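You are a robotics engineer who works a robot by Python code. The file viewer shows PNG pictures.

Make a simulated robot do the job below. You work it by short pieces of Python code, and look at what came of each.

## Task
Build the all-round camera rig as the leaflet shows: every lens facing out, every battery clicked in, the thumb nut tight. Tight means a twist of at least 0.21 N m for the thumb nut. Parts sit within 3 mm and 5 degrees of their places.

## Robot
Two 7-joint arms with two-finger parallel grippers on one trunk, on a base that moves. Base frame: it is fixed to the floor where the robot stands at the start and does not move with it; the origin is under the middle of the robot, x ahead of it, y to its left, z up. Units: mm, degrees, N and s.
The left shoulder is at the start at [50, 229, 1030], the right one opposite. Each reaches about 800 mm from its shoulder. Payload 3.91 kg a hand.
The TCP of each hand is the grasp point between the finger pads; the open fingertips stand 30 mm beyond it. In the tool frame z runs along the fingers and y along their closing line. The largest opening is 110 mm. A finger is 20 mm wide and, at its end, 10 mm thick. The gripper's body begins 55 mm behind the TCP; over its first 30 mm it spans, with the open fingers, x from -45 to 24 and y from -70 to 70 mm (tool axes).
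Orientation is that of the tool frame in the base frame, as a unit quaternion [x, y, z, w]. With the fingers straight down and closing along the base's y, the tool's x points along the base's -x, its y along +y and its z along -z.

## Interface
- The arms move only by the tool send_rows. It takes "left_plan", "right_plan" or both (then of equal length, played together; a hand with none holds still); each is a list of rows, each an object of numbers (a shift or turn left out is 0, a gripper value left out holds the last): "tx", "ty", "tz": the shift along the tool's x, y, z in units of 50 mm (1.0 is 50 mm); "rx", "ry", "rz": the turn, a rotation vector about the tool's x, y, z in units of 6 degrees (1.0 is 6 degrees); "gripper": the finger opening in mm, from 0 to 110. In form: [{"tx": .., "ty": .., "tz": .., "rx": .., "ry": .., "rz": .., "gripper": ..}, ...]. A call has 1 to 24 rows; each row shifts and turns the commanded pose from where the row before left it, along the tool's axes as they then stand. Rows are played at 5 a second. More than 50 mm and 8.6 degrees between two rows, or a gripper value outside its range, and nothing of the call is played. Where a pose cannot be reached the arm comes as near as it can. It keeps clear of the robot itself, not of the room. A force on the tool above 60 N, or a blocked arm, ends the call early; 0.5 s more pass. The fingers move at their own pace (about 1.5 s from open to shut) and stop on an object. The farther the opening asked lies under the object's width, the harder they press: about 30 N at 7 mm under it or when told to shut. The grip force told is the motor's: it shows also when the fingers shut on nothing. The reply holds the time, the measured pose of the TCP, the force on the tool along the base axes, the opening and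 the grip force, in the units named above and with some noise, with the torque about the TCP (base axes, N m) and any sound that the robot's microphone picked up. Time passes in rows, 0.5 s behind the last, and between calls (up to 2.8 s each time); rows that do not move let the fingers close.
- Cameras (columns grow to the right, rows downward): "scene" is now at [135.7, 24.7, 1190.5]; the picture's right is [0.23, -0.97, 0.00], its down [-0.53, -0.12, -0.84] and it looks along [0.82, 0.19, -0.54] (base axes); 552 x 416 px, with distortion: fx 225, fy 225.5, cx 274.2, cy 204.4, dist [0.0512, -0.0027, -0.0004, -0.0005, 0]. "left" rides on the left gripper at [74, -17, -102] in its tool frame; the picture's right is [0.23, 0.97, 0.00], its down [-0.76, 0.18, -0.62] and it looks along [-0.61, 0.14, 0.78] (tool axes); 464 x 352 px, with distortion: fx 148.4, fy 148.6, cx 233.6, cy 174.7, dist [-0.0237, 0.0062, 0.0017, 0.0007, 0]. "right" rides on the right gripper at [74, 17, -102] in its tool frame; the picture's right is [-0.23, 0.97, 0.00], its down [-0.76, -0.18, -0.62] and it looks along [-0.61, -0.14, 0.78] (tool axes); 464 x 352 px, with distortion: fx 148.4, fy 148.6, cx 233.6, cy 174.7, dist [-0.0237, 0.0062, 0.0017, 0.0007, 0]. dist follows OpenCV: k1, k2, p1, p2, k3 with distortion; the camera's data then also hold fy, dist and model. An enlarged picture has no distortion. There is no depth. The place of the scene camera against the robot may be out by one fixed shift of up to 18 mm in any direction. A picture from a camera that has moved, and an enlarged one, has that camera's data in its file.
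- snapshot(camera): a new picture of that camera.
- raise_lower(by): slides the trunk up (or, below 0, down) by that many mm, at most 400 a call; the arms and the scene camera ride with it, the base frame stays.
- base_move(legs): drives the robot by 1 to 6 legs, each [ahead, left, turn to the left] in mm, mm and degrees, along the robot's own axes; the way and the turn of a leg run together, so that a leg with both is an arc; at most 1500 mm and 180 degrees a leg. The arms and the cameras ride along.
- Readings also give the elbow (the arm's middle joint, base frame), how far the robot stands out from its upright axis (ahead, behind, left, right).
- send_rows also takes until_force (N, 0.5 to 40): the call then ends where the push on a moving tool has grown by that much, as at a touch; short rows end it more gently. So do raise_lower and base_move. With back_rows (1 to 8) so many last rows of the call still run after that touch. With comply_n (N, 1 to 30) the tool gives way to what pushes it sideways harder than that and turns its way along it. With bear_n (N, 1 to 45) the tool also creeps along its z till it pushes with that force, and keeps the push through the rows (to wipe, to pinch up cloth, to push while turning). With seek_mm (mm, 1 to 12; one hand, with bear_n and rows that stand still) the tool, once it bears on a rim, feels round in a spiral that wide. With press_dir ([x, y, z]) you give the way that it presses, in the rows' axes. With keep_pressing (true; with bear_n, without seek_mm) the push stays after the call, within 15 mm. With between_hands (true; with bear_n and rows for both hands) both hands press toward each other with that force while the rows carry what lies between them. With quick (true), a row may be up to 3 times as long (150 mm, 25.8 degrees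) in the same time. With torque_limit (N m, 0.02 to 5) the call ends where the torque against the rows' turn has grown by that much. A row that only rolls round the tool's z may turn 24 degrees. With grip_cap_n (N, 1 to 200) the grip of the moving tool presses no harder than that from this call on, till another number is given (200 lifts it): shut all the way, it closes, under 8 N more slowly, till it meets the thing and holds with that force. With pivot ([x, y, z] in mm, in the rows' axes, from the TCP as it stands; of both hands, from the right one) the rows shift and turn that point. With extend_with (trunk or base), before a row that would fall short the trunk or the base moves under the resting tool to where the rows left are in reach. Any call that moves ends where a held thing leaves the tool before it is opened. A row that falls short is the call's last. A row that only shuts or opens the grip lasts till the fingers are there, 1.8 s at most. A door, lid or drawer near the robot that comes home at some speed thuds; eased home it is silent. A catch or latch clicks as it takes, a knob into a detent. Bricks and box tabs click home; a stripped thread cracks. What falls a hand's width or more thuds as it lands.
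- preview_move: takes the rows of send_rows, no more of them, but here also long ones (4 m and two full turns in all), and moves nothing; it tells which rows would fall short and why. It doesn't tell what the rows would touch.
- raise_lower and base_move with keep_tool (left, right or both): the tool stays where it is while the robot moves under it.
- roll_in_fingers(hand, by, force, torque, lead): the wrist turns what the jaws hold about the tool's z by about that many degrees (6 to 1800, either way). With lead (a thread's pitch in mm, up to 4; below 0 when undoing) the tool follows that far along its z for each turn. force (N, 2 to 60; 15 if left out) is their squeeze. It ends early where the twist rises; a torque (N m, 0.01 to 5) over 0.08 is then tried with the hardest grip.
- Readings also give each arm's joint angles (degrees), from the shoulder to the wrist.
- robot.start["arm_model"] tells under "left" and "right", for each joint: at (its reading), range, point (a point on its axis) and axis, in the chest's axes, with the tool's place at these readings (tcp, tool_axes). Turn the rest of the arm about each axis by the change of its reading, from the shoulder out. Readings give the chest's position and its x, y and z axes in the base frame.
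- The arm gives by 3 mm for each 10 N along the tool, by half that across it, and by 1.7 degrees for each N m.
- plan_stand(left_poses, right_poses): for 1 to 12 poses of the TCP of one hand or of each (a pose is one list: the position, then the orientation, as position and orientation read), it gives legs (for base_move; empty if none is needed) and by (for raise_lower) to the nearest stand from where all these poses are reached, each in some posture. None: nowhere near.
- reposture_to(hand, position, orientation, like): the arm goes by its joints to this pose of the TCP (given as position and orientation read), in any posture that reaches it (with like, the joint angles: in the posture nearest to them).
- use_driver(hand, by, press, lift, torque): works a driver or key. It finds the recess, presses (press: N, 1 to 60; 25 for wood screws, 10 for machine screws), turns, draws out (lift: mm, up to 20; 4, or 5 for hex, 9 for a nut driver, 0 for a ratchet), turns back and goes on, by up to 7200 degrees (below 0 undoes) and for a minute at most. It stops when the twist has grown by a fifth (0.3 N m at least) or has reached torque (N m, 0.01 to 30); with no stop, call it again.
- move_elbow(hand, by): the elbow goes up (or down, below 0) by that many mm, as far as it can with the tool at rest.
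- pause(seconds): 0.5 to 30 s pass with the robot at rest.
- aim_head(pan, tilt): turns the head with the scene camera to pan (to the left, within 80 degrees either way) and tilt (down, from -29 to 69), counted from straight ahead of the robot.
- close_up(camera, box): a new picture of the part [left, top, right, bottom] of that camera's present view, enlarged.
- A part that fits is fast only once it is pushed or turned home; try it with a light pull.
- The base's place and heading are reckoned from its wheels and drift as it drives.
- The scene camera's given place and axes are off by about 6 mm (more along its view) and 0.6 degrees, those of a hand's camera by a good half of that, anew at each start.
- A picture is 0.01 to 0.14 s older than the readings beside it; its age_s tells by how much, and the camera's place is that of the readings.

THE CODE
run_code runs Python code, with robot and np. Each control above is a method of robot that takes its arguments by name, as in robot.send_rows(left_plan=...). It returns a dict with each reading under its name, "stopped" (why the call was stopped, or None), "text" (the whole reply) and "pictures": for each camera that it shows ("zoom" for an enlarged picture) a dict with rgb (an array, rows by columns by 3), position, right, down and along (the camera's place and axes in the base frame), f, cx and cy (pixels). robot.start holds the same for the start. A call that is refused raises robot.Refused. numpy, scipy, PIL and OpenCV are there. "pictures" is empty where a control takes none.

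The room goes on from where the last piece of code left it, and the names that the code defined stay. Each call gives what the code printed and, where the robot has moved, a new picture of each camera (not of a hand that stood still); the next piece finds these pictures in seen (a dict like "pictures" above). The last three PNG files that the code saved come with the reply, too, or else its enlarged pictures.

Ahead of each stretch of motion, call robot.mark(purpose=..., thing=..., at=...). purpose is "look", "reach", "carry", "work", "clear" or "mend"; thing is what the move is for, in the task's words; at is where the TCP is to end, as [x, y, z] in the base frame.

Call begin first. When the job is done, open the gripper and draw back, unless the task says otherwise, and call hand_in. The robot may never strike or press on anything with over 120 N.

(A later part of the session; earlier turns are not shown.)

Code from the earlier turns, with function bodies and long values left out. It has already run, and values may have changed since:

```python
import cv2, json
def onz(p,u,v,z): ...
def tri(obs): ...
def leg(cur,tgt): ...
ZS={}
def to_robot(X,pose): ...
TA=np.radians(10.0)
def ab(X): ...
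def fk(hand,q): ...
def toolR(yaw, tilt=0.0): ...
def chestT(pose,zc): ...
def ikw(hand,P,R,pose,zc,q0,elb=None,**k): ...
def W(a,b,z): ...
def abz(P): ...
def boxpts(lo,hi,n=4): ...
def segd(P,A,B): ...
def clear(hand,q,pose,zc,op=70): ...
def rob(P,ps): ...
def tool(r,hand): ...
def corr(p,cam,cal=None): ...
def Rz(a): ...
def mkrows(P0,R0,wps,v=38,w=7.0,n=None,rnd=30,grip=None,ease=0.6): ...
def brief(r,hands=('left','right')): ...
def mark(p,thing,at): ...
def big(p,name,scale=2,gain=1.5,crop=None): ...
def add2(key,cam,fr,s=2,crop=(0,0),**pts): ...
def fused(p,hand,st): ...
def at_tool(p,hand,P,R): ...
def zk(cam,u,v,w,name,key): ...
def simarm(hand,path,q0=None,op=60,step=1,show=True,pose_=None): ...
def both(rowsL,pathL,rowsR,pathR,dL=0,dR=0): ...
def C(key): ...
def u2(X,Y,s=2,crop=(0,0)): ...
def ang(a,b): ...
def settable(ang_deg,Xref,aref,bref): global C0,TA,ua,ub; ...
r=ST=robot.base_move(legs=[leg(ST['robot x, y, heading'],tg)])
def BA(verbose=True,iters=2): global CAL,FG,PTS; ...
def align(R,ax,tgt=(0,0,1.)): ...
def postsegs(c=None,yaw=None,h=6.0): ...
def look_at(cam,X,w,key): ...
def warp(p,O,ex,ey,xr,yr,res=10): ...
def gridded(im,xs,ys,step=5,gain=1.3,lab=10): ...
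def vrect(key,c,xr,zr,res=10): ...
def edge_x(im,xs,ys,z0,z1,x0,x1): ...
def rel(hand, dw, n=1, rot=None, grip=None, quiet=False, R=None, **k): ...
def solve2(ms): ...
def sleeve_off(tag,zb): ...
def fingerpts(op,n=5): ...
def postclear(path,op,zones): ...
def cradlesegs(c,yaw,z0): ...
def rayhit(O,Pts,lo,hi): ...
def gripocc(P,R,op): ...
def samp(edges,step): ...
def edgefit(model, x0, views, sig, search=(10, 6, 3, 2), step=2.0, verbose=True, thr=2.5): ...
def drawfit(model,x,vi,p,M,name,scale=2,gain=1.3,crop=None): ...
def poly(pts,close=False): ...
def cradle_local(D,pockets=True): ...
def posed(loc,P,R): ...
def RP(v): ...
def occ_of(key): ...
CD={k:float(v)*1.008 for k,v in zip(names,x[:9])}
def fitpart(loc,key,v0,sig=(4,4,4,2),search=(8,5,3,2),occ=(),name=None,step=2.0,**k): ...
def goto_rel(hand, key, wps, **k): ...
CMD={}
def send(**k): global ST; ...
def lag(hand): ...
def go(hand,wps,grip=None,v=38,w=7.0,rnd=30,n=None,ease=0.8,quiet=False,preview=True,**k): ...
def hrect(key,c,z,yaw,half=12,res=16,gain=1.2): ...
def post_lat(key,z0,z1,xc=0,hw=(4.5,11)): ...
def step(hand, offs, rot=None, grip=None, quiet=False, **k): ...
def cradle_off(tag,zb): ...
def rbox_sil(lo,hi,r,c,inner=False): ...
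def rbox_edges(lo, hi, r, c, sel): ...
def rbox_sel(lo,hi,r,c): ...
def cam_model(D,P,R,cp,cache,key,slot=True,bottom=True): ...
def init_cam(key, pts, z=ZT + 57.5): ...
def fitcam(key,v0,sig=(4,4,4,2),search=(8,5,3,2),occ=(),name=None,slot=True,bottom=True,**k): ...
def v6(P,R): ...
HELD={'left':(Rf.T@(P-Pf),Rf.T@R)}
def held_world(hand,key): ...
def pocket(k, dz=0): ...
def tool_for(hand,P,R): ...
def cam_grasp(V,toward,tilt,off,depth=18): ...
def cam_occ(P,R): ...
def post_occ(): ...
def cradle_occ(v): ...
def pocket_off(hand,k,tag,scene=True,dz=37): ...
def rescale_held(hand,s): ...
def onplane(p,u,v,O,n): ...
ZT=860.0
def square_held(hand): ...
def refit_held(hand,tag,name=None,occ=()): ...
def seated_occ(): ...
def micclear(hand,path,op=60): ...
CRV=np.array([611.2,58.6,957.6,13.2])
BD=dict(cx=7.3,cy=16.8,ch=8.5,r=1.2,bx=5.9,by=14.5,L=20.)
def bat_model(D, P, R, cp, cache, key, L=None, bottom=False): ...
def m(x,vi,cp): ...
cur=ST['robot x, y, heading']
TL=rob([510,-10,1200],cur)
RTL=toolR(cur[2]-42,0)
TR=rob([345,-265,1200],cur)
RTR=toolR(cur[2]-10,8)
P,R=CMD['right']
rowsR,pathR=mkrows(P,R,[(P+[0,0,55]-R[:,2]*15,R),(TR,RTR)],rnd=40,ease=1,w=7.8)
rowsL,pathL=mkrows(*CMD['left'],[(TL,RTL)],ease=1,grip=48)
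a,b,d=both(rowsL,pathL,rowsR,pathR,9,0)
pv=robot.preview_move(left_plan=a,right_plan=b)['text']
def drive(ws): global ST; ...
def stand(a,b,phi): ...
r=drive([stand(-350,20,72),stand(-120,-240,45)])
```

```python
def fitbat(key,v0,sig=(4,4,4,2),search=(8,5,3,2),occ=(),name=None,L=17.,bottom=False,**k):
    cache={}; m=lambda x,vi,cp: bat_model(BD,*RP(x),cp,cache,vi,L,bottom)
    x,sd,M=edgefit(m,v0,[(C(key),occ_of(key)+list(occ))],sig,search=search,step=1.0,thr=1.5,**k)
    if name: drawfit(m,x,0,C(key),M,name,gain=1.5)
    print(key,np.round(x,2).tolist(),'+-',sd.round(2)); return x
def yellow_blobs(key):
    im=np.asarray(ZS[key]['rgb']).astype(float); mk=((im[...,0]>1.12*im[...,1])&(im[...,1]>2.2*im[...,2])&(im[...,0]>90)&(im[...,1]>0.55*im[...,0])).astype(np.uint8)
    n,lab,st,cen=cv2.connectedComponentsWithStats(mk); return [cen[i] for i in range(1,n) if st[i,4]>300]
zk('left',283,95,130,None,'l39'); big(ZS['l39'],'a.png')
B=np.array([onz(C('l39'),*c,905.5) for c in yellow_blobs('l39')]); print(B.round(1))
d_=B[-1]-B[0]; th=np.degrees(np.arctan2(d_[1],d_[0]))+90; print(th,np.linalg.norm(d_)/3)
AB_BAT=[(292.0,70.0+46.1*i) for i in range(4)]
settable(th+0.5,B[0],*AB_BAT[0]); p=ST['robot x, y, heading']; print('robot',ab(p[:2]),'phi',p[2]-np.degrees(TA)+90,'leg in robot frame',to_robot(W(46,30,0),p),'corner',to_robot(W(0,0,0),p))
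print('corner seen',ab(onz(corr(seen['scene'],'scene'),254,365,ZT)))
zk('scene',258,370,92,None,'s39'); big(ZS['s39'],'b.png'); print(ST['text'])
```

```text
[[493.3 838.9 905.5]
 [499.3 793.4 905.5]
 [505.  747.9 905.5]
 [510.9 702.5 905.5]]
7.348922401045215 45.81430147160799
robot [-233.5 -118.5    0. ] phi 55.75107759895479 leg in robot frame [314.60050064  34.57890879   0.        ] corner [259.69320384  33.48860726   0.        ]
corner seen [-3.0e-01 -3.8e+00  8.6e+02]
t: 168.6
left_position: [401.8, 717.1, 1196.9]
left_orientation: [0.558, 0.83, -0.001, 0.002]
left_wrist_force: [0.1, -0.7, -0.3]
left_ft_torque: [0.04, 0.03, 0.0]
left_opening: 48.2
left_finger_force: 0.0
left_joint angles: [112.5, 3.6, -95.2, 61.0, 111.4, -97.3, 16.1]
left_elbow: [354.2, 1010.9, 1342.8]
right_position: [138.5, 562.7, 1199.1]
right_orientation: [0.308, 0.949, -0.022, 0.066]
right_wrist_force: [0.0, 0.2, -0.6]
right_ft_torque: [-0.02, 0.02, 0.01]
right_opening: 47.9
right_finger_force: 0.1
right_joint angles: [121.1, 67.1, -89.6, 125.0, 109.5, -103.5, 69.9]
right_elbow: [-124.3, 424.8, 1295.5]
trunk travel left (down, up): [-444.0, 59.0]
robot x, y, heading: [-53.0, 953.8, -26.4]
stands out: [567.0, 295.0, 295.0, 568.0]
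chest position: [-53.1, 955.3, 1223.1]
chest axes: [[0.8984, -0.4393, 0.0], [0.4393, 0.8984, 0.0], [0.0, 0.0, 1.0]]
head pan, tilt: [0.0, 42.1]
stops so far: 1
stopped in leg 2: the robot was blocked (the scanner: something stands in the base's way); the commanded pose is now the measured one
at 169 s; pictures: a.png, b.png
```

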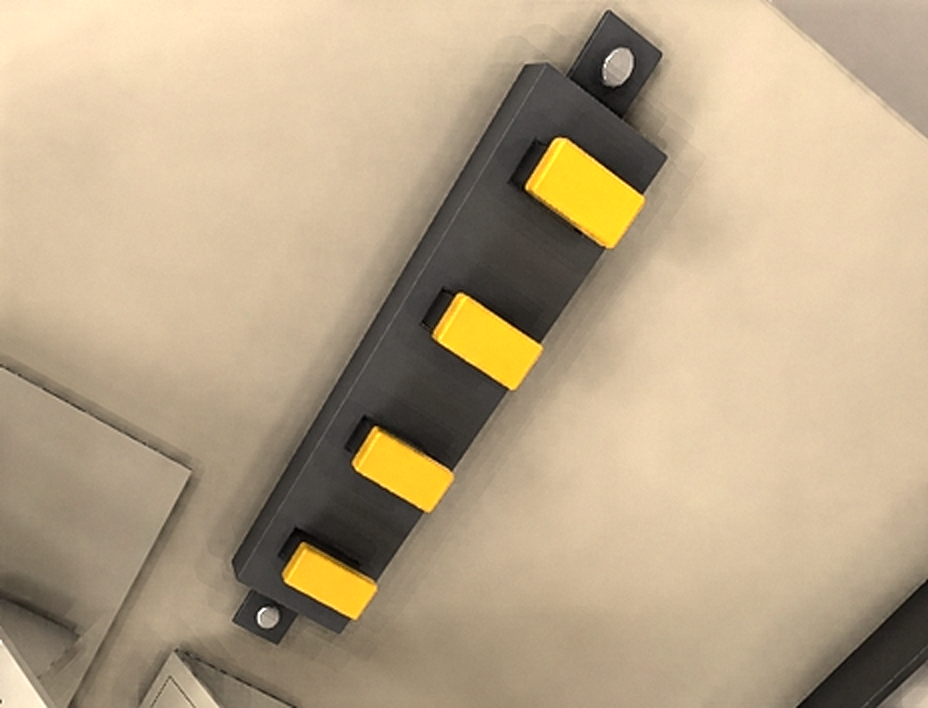

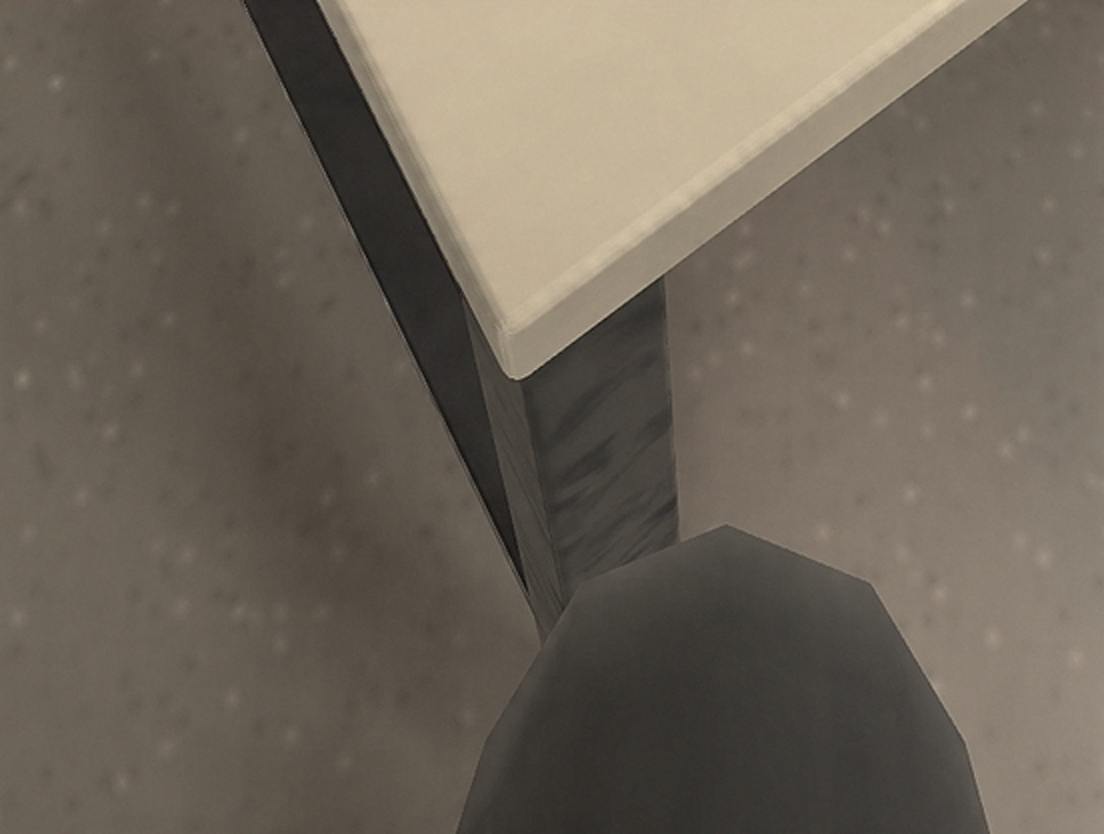

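```python
pose=stand(-25,-296,22)
BW=[W(*AB_BAT[i],909.3) for i in range(4)]; RB_=toolR(np.degrees(TA)-90.5,0)
q=np.array(ST['left_joint angles'])
for n,P in [('hover',BW[3]+[0,0,150]),('grasp',BW[3]+[0,0,23]),('up',BW[3]+[0,0,130]),('back',W(300,-70,1200))]:
    q,e=ikw('left',P,RB_,pose,1225,q); print('L',n,q.round(),round(e,1),*clear('left',q,pose,1225,48))
q=np.array(ST['right_joint angles'])
for n,P in [('mid',W(150,60,1150)),('hover',BW[0]+[0,0,100]),('grasp',BW[0]+[0,0,23])]:
    q,e=ikw('right',P,RB_,pose,1225,q); print('R',n,q.round(),round(e,1),*clear('right',q,pose,1225,48))
for ps in (ST['robot x, y, heading'],stand(-200,-250,42),pose):
    print([ab(rob(to_robot(ST[k],ST['robot x, y, heading']),ps)) for k in('left_position','left_elbow','right_position','right_elbow')])
mark('mend','batteries',W(160,190,1200))
r=drive([stand(-205,-250,42),pose])
```

```text
L hover [  99.   15. -104.   59.  104.  -85.   20.] 0.0 {'wall': (181, 101), 'leaf1': (28, 103), 'leaf2': (47, 130)} [ 376.  -80. 1270.]
L grasp [  87.   13. -108.   55.   99.  -73.   19.] 0.0 {'wall': (181, 110), 'leaf1': (17, 43), 'leaf2': (29, 70)} [ 367.  -71. 1205.]
L up [  98.   15. -105.   59.  103.  -83.   20.] 0.0 {'wall': (181, 100), 'leaf1': (27, 88), 'leaf2': (40, 117)} [ 377.  -78. 1261.]
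L back [ 124.   58.  -94.  123.  119. -101.   45.] 0.0 {'wall': (173, -19), 'leaf1': (274, 345), 'leaf2': (336, 397)} [ 496. -288. 1325.]
R mid [111.  11. -93.  94. 111. -89. 105.] 0.0 {'wall': (323, 337), 'leaf1': (135, 209), 'leaf2': (271, 347)} [-145.  117. 1336.]
R hover [  95.  -18. -103.   54.  102.  -81.   93.] 0.0 {'wall': (181, 195), 'leaf1': (101, 122), 'leaf2': (168, 197)} [  -5.   61. 1243.]
R grasp [  86.  -20. -109.   49.   99.  -75.   91.] 0.0 {'wall': (181, 195), 'leaf1': (100, 103), 'leaf2': (167, 179)} [   2.   53. 1199.]
[array([ 184.7,  178.1, 1196.9]), array([ 177.7, -119.4, 1342.8]), array([ -97.2,  295.1, 1199.1]), array([-376.4,  395.8, 1295.5])]
[array([ 135.7,  137.5, 1196.9]), array([ 199.6, -153.2, 1342.8]), array([-165.9,  184.1, 1199.1]), array([-461. ,  215.6, 1295.5])]
[array([ 157.9,  183. , 1196.9]), array([ 317.4,  -68.3, 1342.8]), array([-141.5,  123.6, 1199.1]), array([-429.5,   52.2, 1295.5])]
[[-65.2, 118.1, -13.8], [56.7, 177.9, -20.0]]
t 172.2 stopped: None
  left [372.7, 714.2, 1198.2] F [0.6, 0.8, -0.1] T [0.01, 0.0, -0.04] open 48.2 grip 0.0 q [112, 4, -95, 61, 111, -97, 16] elb [497, 984, 1340]
  right [68.8, 731.5, 1199.9] F [-0.2, 0.1, 0.2] T [-0.02, -0.05, 0.02] open 47.9 grip 0.0 q [121, 67, -90, 125, 110, -104, 70] elb [-224, 764, 1294]
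  | stops so far: 1
at [130.3, 1163.7, -60.5] [ -23.3 -301.4    0. ] phi 21.7
at 172 s; pictures: scene, right, left
```

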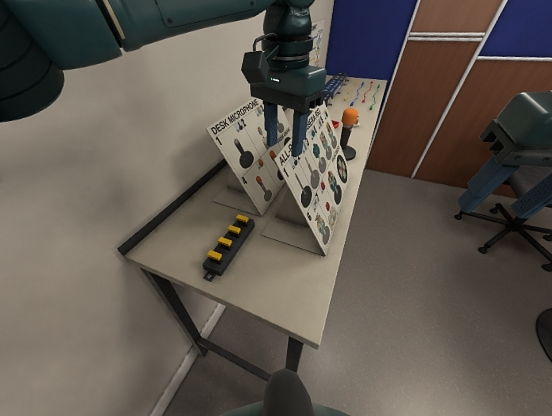

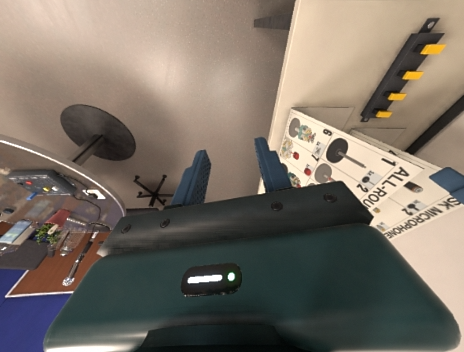

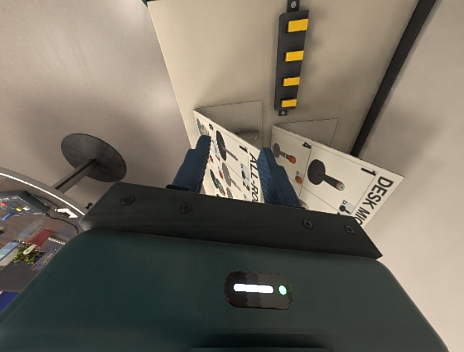

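```python
zk('left',292,65,150,None,'l40'); B=np.array([onz(C('l40'),*c,905.5) for c in yellow_blobs('l40')]); d_=B[-1]-B[0]; th=np.degrees(np.arctan2(d_[1],d_[0]))
BV=[fitbat('l40',[*b_[:2],909.3,th],sig=(3,3,1,1),verbose=False) for b_ in B]
settable(th+90.5,BV[0],*AB_BAT[0]); print([ab(b_) for b_ in BV],th)
big(zk('left',270,150,160,None,'l40b'),'a.png',gain=1.2); big(zk('scene',262,190,170,None,'s40'),'b.png',gain=1.3); big(zk('right',355,150,170,None,'r40'),'c.png',gain=1.1)
```

```text
l40 [490.35, 835.06, 909.2, -83.5] +- [0.19 0.08 0.48 0.27]
l40 [495.48, 789.57, 909.32, -83.59] +- [0.21 0.06 0.49 0.29]
l40 [500.85, 743.94, 909.12, -83.64] +- [0.22 0.1  0.49 0.34]
l40 [506.03, 698.36, 909.11, -83.8] +- [0.22 0.14 0.49 0.38]
[array([292. ,  70. , 909.2]), array([291.6, 115.8, 909.3]), array([291.4, 161.7, 909.1]), array([291. , 207.6, 909.1])] -83.54023452286161
at 172 s; pictures: a.png, b.png, c.png
```

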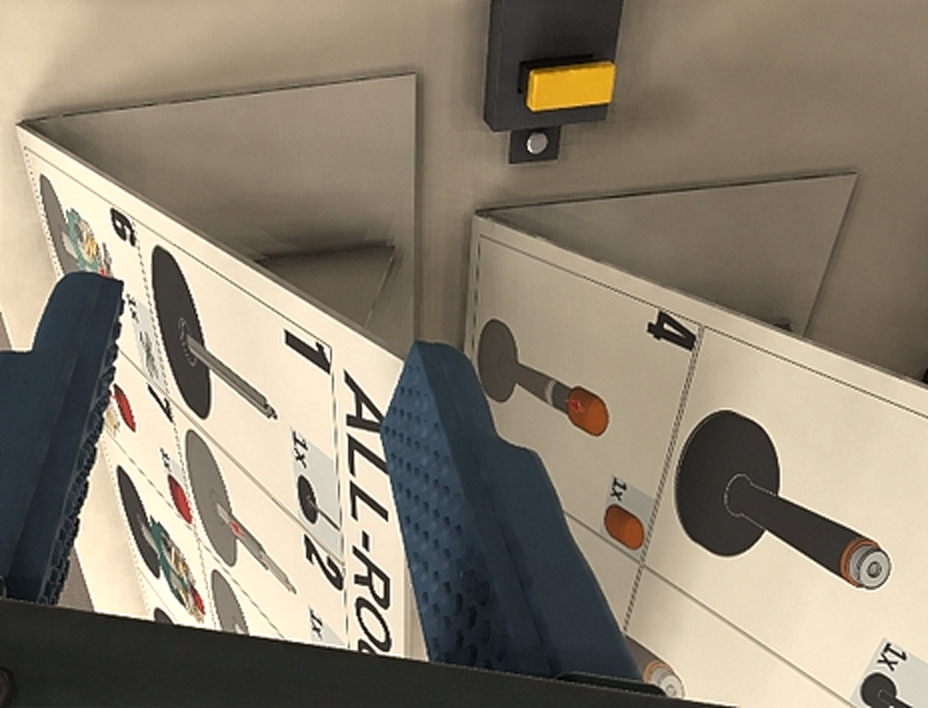

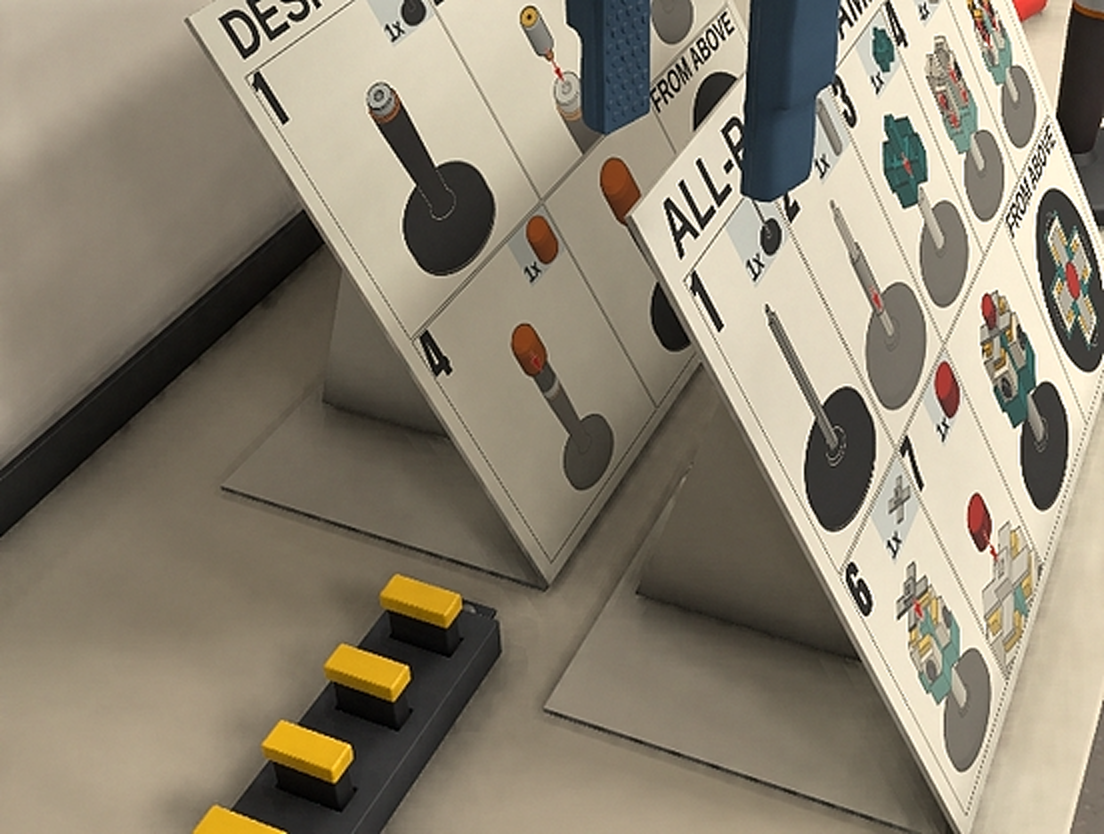

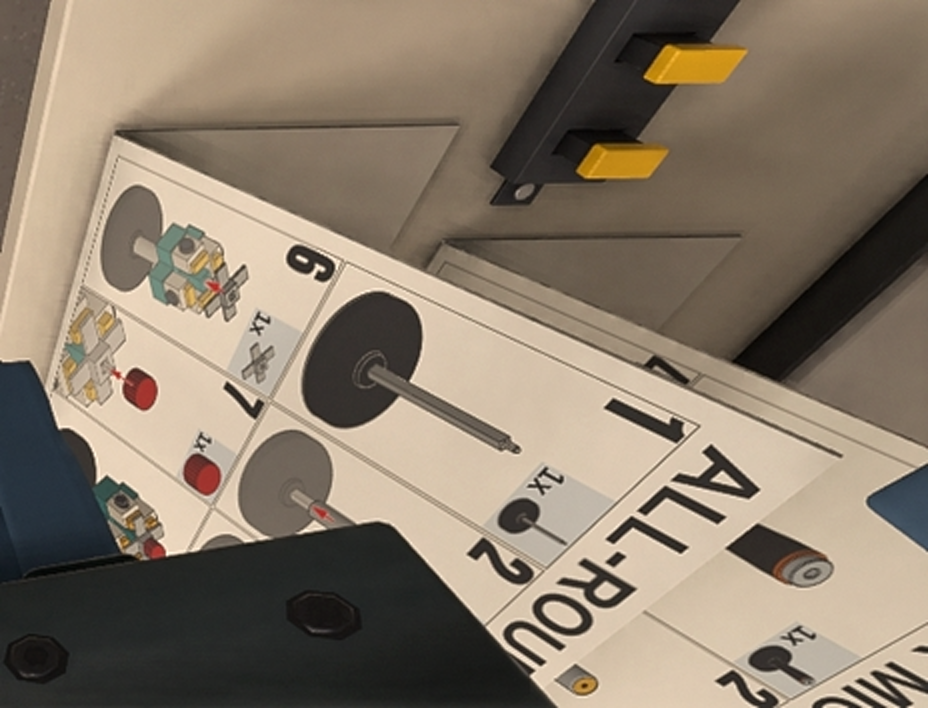

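```python
X,e=tri([(C('s40'),*u2(627,216)),(C('r40'),*u2(842,457))]); print('leaf1 top',ab(X),e)
print('leaf1 foot',ab(onz(C('l40b'),*u2(415,73),863)),'strut',ab(onz(C('l40b'),*u2(396,246),863)),'leaf1 bottom',ab(onz(C('l40b'),*u2(18,124),863)))
print('leaf2 bottom',ab(onz(C('l40b'),*u2(476,211),863)),'foot',ab(onz(C('l40b'),*u2(857,173),863)))
X,e=tri([(C('s40'),*u2(186,19)),(corr(seen['left'],'left'),403,176)]); print('leaf2 top',ab(X),e)
```

```text
leaf1 top [ 183.1  200.5 1128.4] [0.5, 0.5]
leaf1 foot [231.6 205.  863. ] strut [222.3 288.2 863. ] leaf1 bottom [ 40.7 206.3 863. ]
leaf2 bottom [263.4 274.  863. ] foot [452.2 275.8 863. ]
leaf2 top [ 393.4  262.7 1134. ] [0.4, 0.4]
at 172 s; pictures: none, as the robot has not moved
```

```python
def envd(P):
    Q=abz(P); az=Q[:,[0,2]]; out={}
    out['wall']=542-Q[:,0]
    for n,b0,b1,segs in [('leaf1',200,625,[((38,860),(184,1130))]),('leaf2',264,688,[((262,860),(396,1135))])]:
        d=np.min([segd(az,*s) for s in segs],0); db=np.maximum(np.maximum(b0-Q[:,1],Q[:,1]-b1),0); out[n]=np.hypot(d,db)
    return out
def armcloud(hand,q,op=48):
    Rc,tc=chestT(ST['robot x, y, heading'],ST['chest position'][2]); p,R,pts=fk(hand,q); J=pts@Rc.T+tc; s=-1 if hand=='left' else 1
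    H=np.vstack([boxpts([-45,-70,-135],[24,70,-55],6),boxpts([55,17*s-20,-125],[98,17*s+20,-82],3),fingerpts(op,3),boxpts([-8,-16,30],[8,16,75],2)])@(Rc@R).T+Rc@p+tc
    S=np.vstack([np.linspace(J[1],J[3],7)[2:],np.linspace(J[3],J[5],9),[J[6]]]); rad=np.r_[[52]*4,60,60,52,45,42,42,42,42,45,55,45]
    return np.vstack([H,S]),np.r_[np.zeros(len(H)),rad]
def armdist(pathL,pathR):
    qL=np.array(ST['left_joint angles']); qR=np.array(ST['right_joint angles']); out=[]; ps=ST['robot x, y, heading']; zc_=ST['chest position'][2]
    for (PL_,RL_),(PR_,RR_) in zip(pathL,pathR):
        qL,_=ikw('left',PL_,RL_,ps,zc_,qL); qR,_=ikw('right',PR_,RR_,ps,zc_,qR)
        A,ra=armcloud('left',qL); B_,rb=armcloud('right',qR)
        out.append(round((np.linalg.norm(A[:,None]-B_[None],axis=2)-ra[:,None]-rb[None]).min()))
    return out
def both(rowsL,pathL,rowsR,pathR,dL=0,dR=0):
    a=[{'tx':0.}]*dL+rowsL; b=[{'tx':0.}]*dR+rowsR; pa=[CMD['left']]*dL+pathL or [CMD['left']]; pb=[CMD['right']]*dR+pathR or [CMD['right']]
    n=max(len(a),len(b)); a=a+[{'tx':0.}]*(n-len(a)); b=b+[{'tx':0.}]*(n-len(b)); pa=pa+[pa[-1]]*(n-len(pa)); pb=pb+[pb[-1]]*(n-len(pb))
    return a,b,armdist(pa,pb)
PR_=(CD['pi']+CD['po'])/2
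RB_=toolR(th,0); GB=lambda V: np.r_[V[:2],V[2]+30-7.3]
rowsR,pathR=mkrows(*CMD['right'],[(W(10,40,1030),toolR(th+5,3)),(GB(BV[0])+[0,0,62],RB_),(GB(BV[0])+[0,0,40],RB_)],rnd=70,ease=1.5,grip=48)
simarm('right',pathR,step=3,op=48); a,b,d=both([],[],rowsR,pathR); print(len(a),d,robot.preview_move(right_plan=rowsR)['text'])
```

```text
right [-133.5  118.7 1193.6] [ 121   66  -90  126  109 -102   71] 0.0 {'wall': (597, 623), 'leaf1': (273, 366), 'leaf2': (475, 556)} [-425.   54. 1296.]
right [ -83.9   91.5 1137.1] [115  58 -94 131 105 -94  86] 0.0 {'wall': (549, 572), 'leaf1': (216, 301), 'leaf2': (416, 495)} [-387.   84. 1297.]
right [ -16.4   56.1 1062.7] [ 105   42 -100  131   95  -84  104] 0.0 {'wall': (483, 502), 'leaf1': (153, 225), 'leaf2': (344, 420)} [-305.  126. 1284.]
right [  79.    47.3 1021.2] [  99   23 -101  115   92  -80  111] 0.0 {'wall': (389, 405), 'leaf1': (114, 150), 'leaf2': (263, 332)} [-199.  141. 1264.]
right [ 184.1   58.5 1007.7] [  95    5 -100   90   94  -81  106] 0.0 {'wall': (285, 300), 'leaf1': (98, 102), 'leaf2': (188, 244)} [-105.  123. 1246.]
right [279.8  68.7 991.6] [  90  -14 -100   58   95  -82   95] 0.0 {'wall': (190, 204), 'leaf1': (90, 98), 'leaf2': (150, 174)} [ -18.   72. 1222.]
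right [292.   70.  971.9] [  88  -17 -101   52   95  -81   92] 0.0 {'wall': (178, 192), 'leaf1': (96, 94), 'leaf2': (148, 163)} [  -5.   60. 1209.]
18 [148, 140, 128, 112, 95, 83, 83, 76, 60, 47, 34, 26, 26, 24, 27, 34, 45, 48] every row is in reach
at 172 s; pictures: scene
```

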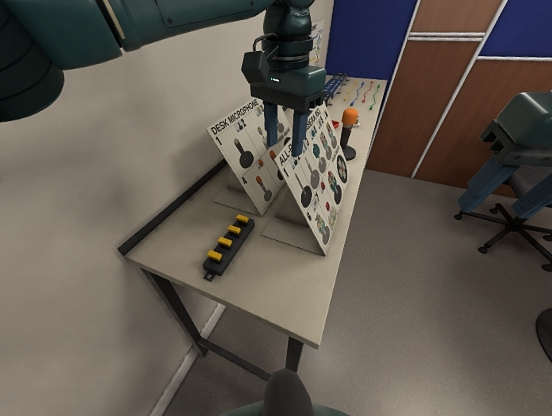

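```python
HOVL=np.r_[BV[3][:2],1235]
rowsL,pathL=mkrows(*CMD['left'],[(HOVL,RB_)],ease=1,v=25)
a,b,d=both(rowsL,pathL,rowsR,pathR); pv=robot.preview_move(left_plan=a,right_plan=b)['text']; print(len(a),d,pv); simarm('left',pathL,step=9)
assert min(d)>40 and 'every row is in reach' in pv
mark('reach','first battery',GB(BV[0]))
r=send(left_plan=a,right_plan=b); brief(r); print(lag('right'),ab(r['left_elbow']),ab(r['right_elbow']))
look_at('right',BV[0][:3]-[0,0,10],78,'r41'); V=fitbat('r41',BV[0],sig=(3,3,2,1),name='a.png')
```

```text
18 [156, 164, 173, 177, 183, 195, 204, 203, 186, 162, 135, 112, 94, 83, 78, 76, 76, 76] every row is in reach
left [ 167.8  177.5 1200.2] [113   5 -95  61 112 -98  16] 0.0 {'wall': (298, 154), 'leaf1': (41, 204), 'leaf2': (198, 294)} [ 320.  -78. 1341.]
left [ 291.   207.6 1235. ] [ 113    5  -99   37  109 -105    9] 0.0 {'wall': (179, 152), 'leaf1': (99, 255), 'leaf2': (105, 256)} [ 322.  -80. 1343.]
t 176.1 stopped: None
  left [505.8, 697.4, 1235.1] F [-0.3, 1.0, 0.1] T [0.01, -0.01, 0.05] open 48.2 grip 0.1 q [112, 4, -99, 36, 109, -104, 9] elb [500, 986, 1345]
  right [490.5, 834.2, 968.6] F [-0.2, 0.5, 0.4] T [0.02, -0.04, -0.03] open 47.9 grip 0.1 q [86, -17, -100, 52, 93, -81, 92] elb [193, 807, 1207]
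  | left joints allow a turn about the tool's z of: [180.0, -160.0]
  | right joints allow a turn about the tool's z of: [80.0, -260.0]
  | stops so far: 1
(array([ 0.1, -0.9, -3.3]), array([-0.09,  0.08, -0.14])) [ 319.8  -79.2 1345.3] [  -6.6   61.5 1206.9]
n [111] rms 0.5
r41 [491.41, 836.05, 907.75, -83.46] +- [0.06 0.17 0.38 0.19]
at 176 s; pictures: scene, right, left, a.png
```

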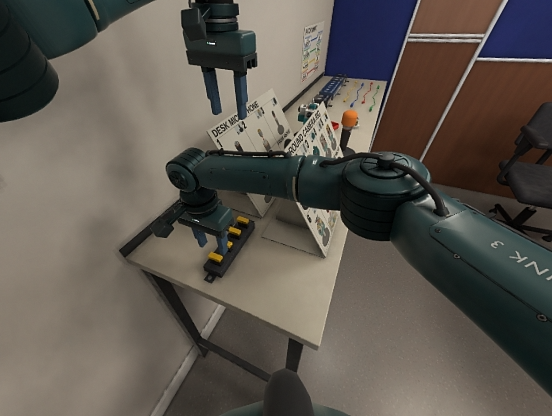

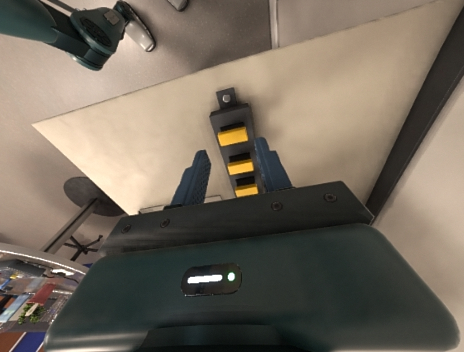

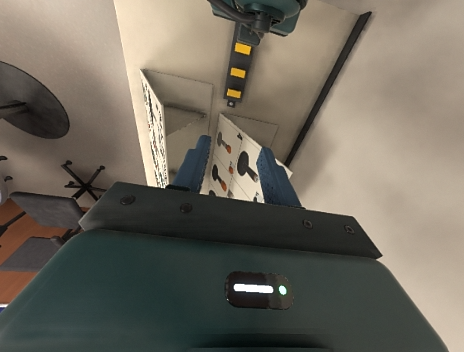

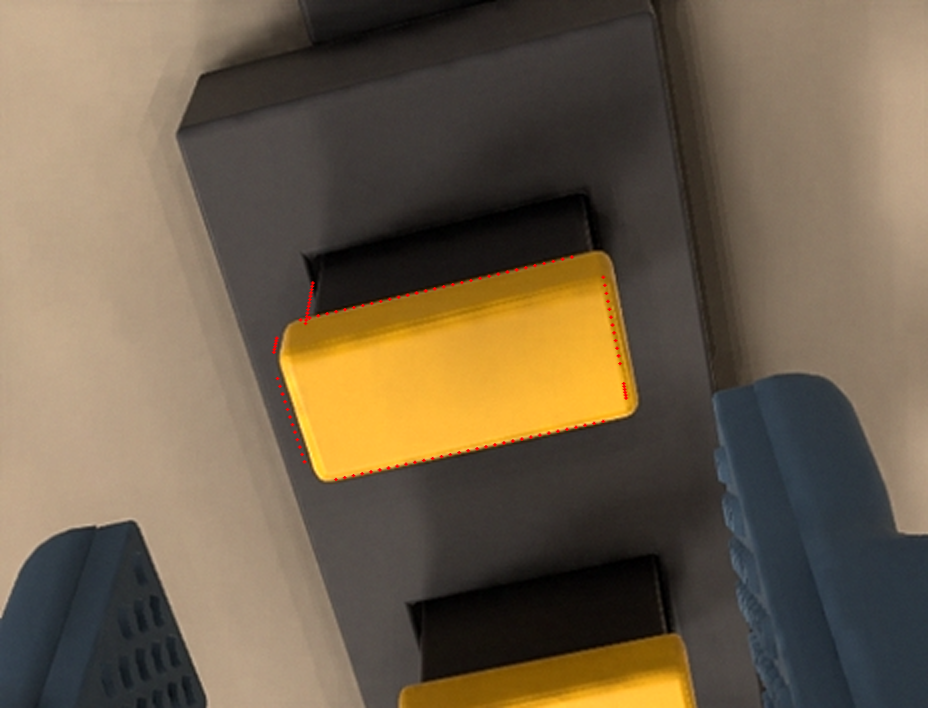

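```python
V=fitbat('r41',V,sig=(3,3,3,1),search=(14,10,6,4,2,2),name='a.png')
Pf,Rf=ZS['r41']['tool']; print(Rf.T@(V[:3]-Pf),Pf)
```

```text
n [112] rms 0.24
r41 [492.44, 836.99, 909.63, -83.43] +- [0.04 0.12 0.27 0.17]
[ 2.56389031  1.97463854 58.97829845] [490.85079718 834.27209277 968.61521268]
at 176 s; pictures: a.png
```

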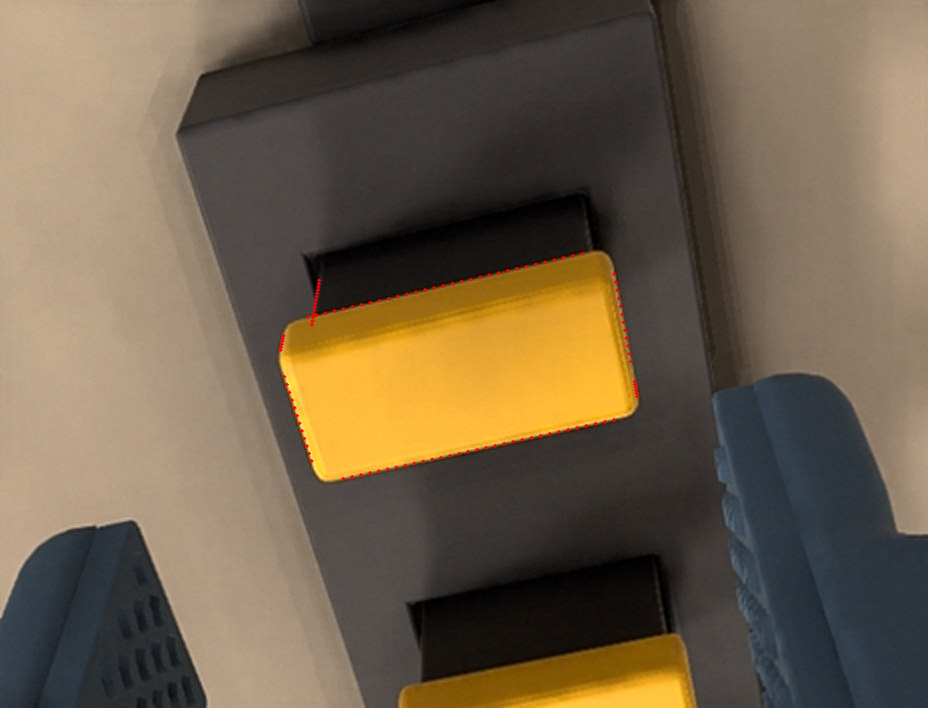

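```python
GB=lambda V: np.r_[V[:2],V[2]+23.6]
BS=(14,10,6,4,2,2)
r=go('right',[(GB(V),toolR(V[3],0))],v=10,ease=1,grip=44)
look_at('right',V[:3]-[0,0,8],78,'r42'); V=fitbat('r42',V,sig=(3,3,3,1),search=BS,name='a.png')
Pf,Rf=ZS['r42']['tool']; print(Rf.T@(V[:3]-Pf))
```

```text
t 177.7 stopped: None
  right [493.2, 838.1, 933.2] F [-0.7, -0.3, -0.2] T [0.0, 0.0, 0.0] open 44.1 grip 0.1 q [83, -19, -104, 48, 93, -77, 91] elb [201, 820, 1190]
  | right joints allow a turn about the tool's z of: [80.0, -260.0]
  | stops so far: 1
  lag [ 0.8  1.1 -0. ] [-0.09  0.08 -0.24]
n [112] rms 0.27
r42 [492.35, 836.15, 908.87, -83.45] +- [0.04 0.11 0.19 0.16]
[-0.84855906 -1.31557149 24.20348324]
at 178 s; pictures: scene, right, a.png
```

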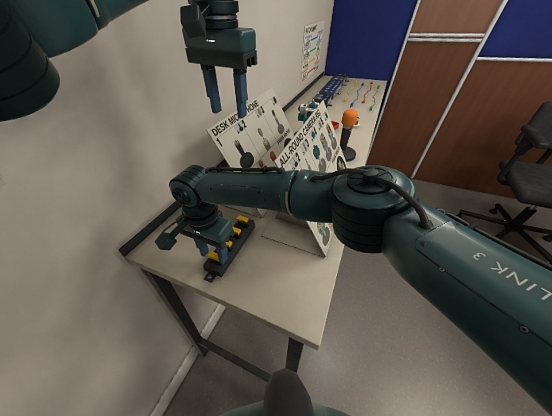

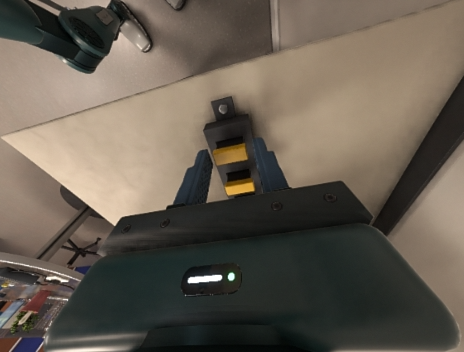

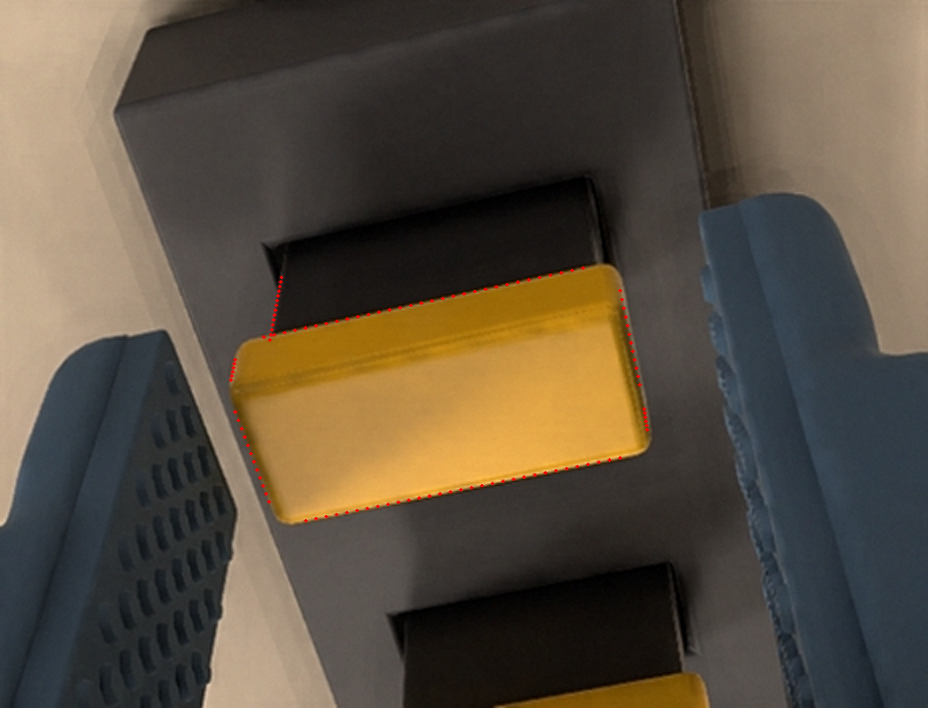

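```python
r=send(right_plan=[dict(tx=-0.5/50,ty=-0.9/50,tz=0.7/50,gripper=40.),{'gripper':0}]); brief(r,('right',))
look_at('right',V[:3]-[0,0,8],78,'r43'); V=fitbat('r43',V,sig=(3,3,3,1),search=BS,name='a.png')
Pf,Rf=ZS['r43']['tool']; P,R=RP(V); HELD['right']=(Rf.T@(P-Pf),Rf.T@R); print(HELD['right'][0])
mark('work','first battery',GB(V)+[0,0,35])
r=step('right',[(0,0,z_) for z_ in(3,8,15,24,35)])
zk('right',229,145,78,None,'r44'); big(ZS['r44'],'b.png',gain=1.6); look_at('scene',V[:3]+[0,0,10],92,'s44'); big(ZS['s44'],'c.png',gain=1.4)
```

```text
t 178.4 stopped: None
  right [492.5, 838.1, 933.3] F [-0.3, -0.7, 2.1] T [0.02, -0.02, -0.01] open 32.9 grip 30.6 q [83, -19, -104, 48, 93, -77, 91] elb [202, 821, 1189]
  | right joints allow a turn about the tool's z of: [80.0, -260.0]
  | stops so far: 1
n [77] rms 0.26
r43 [492.71, 837.38, 910.12, -83.37] +- [0.11 0.2  0.33 0.16]
[-0.56551775  0.1618039  23.23299788]
t 179.8 stopped: None
  right [492.2, 836.1, 968.1] F [0.5, -0.2, -1.0] T [-0.01, 0.01, 0.0] open 32.9 grip 30.2 q [87, -18, -101, 51, 94, -80, 92] elb [197, 812, 1209]
  | right joints allow a turn about the tool's z of: [80.0, -260.0]
  | stops so far: 1
  lag [ 0.6 -0.3  0.6] [-0.09  0.08 -0.08]
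at 180 s; pictures: scene, right, a.png, b.png, c.png
```

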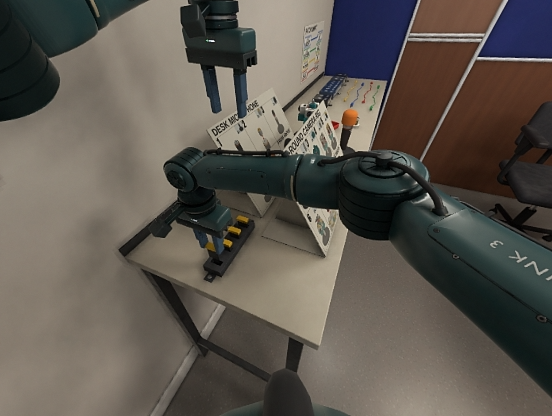

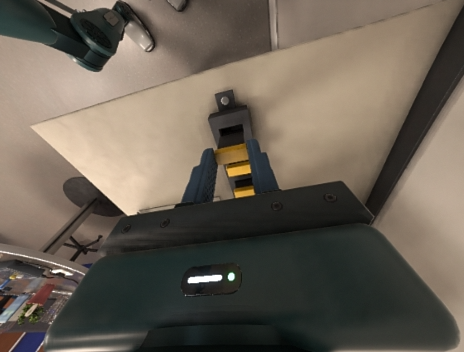

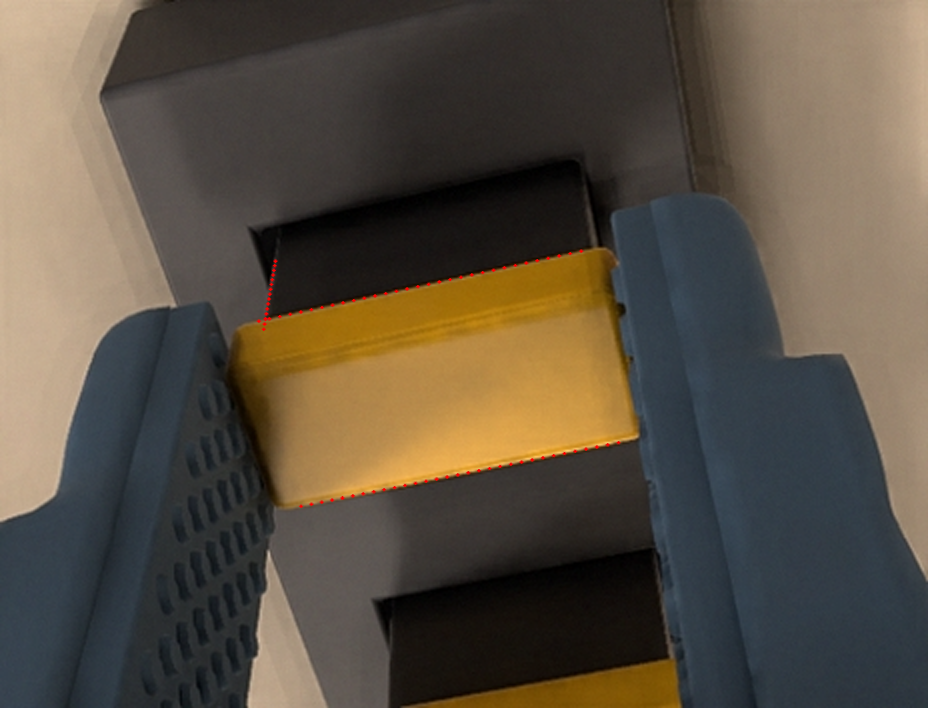

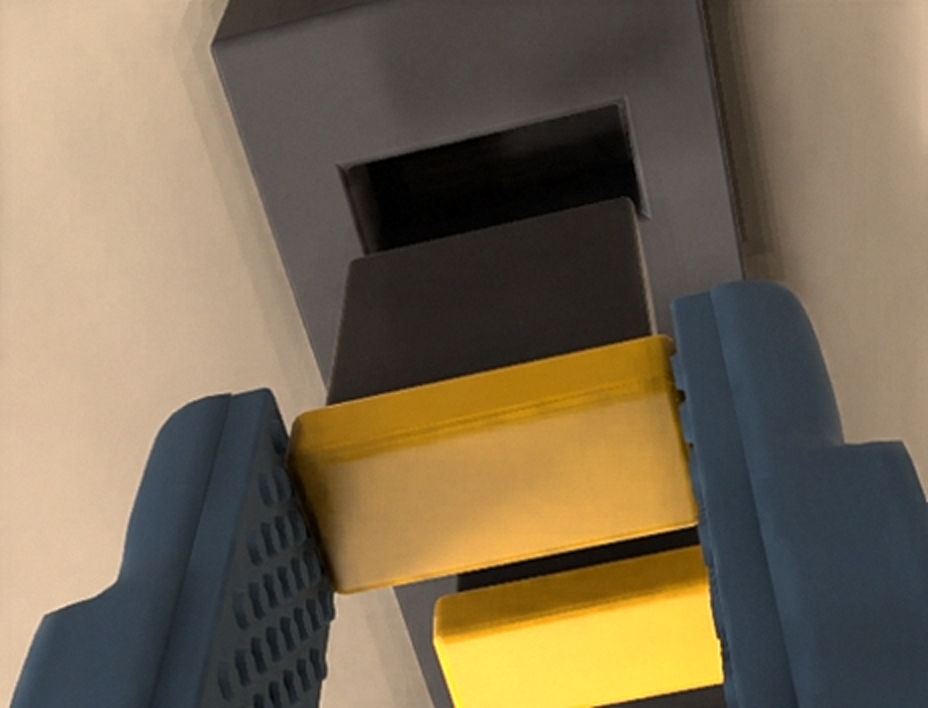

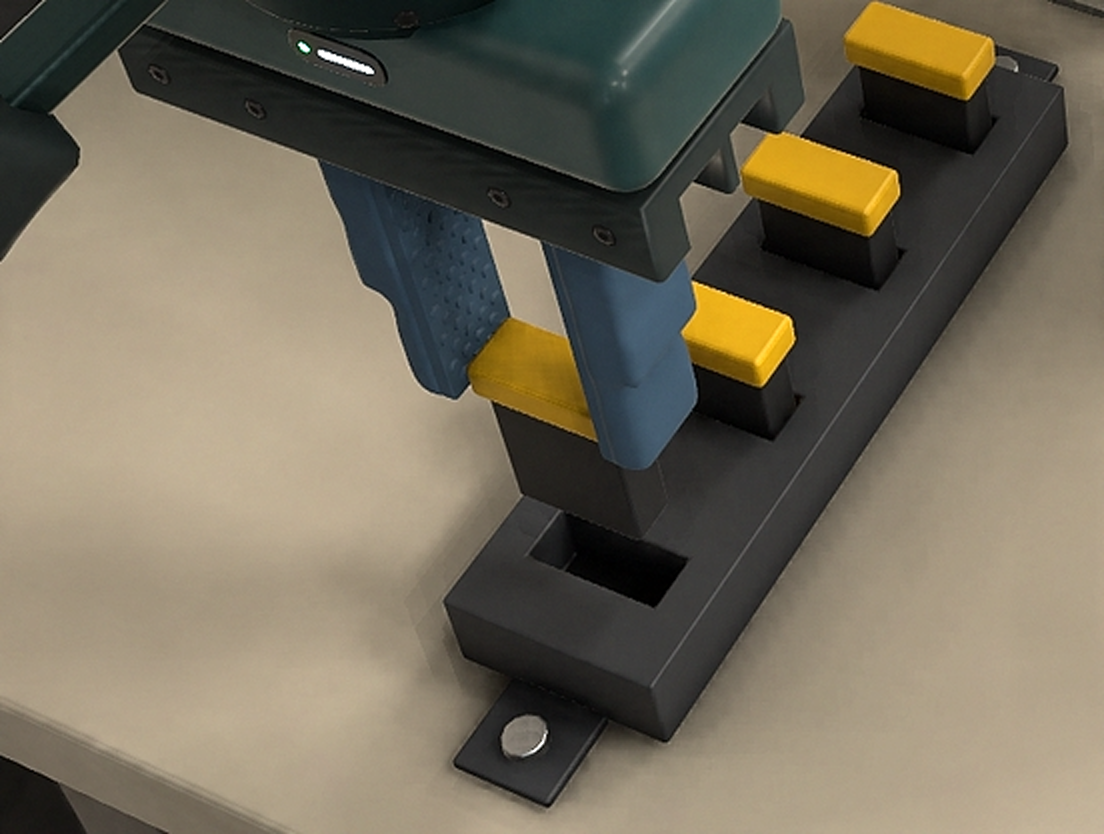

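```python
for k in('cx','cy','ch','bx','by'): BD[k]*=16.62/16.72
square_held('right'); rescale_held('right',16.62/16.72)
cache={}; Ph,Rh=held_world('right','r44')
def m(x,vi,cp): return bat_model({**BD,'bx':x[1],'by':x[2]},*RP(x[3+4*vi:7+4*vi]),cp,cache,vi,x[0],True)
g=gripocc(*ZS['r44']['tool'],33)
x,sd,M=edgefit(m,np.r_[35,BD['bx'],BD['by'],v6(Ph,Rh)[:4],v6(Ph,Rh)[:4]+[-1,-1,0,0]],[(C('r44'),[]),(C('s44'),g)],np.r_[4,.3,.3,1,1,1,.5,3,3,1,.5],search=(12,8,5,3,2,2),step=1,thr=1.2)
print(x.round(2),sd.round(2)); drawfit(m,x,0,C('r44'),M,'a.png',gain=1.6); drawfit(m,x,1,C('s44'),M,'b.png',gain=1.6)
cur=ST['robot x, y, heading']; TR=rob([360,-250,1200],cur); RTR=toolR(cur[2]-10,0)
P,R=CMD['right']
rowsR,pathR=mkrows(P,R,[(P+[0,0,30],R),(W(10,40,1030),toolR(th+5,0)),(TR,RTR)],rnd=60,ease=1.2)
rowsL,pathL=mkrows(*CMD['left'],[(GB(BV[3])+[0,0,40],RB_)],ease=1.5,v=34,grip=46)
a,b,d=both(rowsL,pathL,rowsR,pathR,7,0); pv=robot.preview_move(left_plan=a,right_plan=b)['text']; print(len(a),d,pv); simarm('left',pathL,step=3,op=46)
```

```text
n [178, 78] rms 0.34
[ 34.28   5.25  14.3  493.03 835.62 945.04 -83.44 498.03 830.35 945.75
 -83.57] [0.31 0.12 0.05 0.04 0.13 0.22 0.13 0.45 0.24 0.48 0.24]
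18 [77, 77, 78, 81, 93, 113, 138, 160, 179, 181, 188, 201, 216, 232, 258, 280, 290, 292] every row is in reach
left [ 291.   207.6 1226.8] [ 112    6  -99   40  109 -103   11] 0.0 {'wall': (179, 144), 'leaf1': (98, 248), 'leaf2': (104, 248)} [ 330.  -81. 1342.]
left [ 291.   207.6 1153. ] [ 107   11 -100   51  107  -95   16] 0.0 {'wall': (179, 117), 'leaf1': (72, 180), 'leaf2': (74, 182)} [ 357.  -84. 1312.]
left [ 291.   207.6 1054.7] [  98   13 -104   57  103  -85   19] 0.0 {'wall': (179, 103), 'leaf1': (35, 99), 'leaf2': (22, 104)} [ 371.  -81. 1267.]
left [291.  207.6 980.9] [  92   13 -106   55  100  -78   18] 0.0 {'wall': (179, 106), 'leaf1': (37, 57), 'leaf2': (11, 66)} [ 368.  -77. 1230.]
left [291.  207.6 972.7] [  91   12 -106   55  100  -77   18] 0.0 {'wall': (179, 107), 'leaf1': (41, 54), 'leaf2': (12, 62)} [ 367.  -76. 1226.]
at 180 s; pictures: scene, a.png, b.png
```

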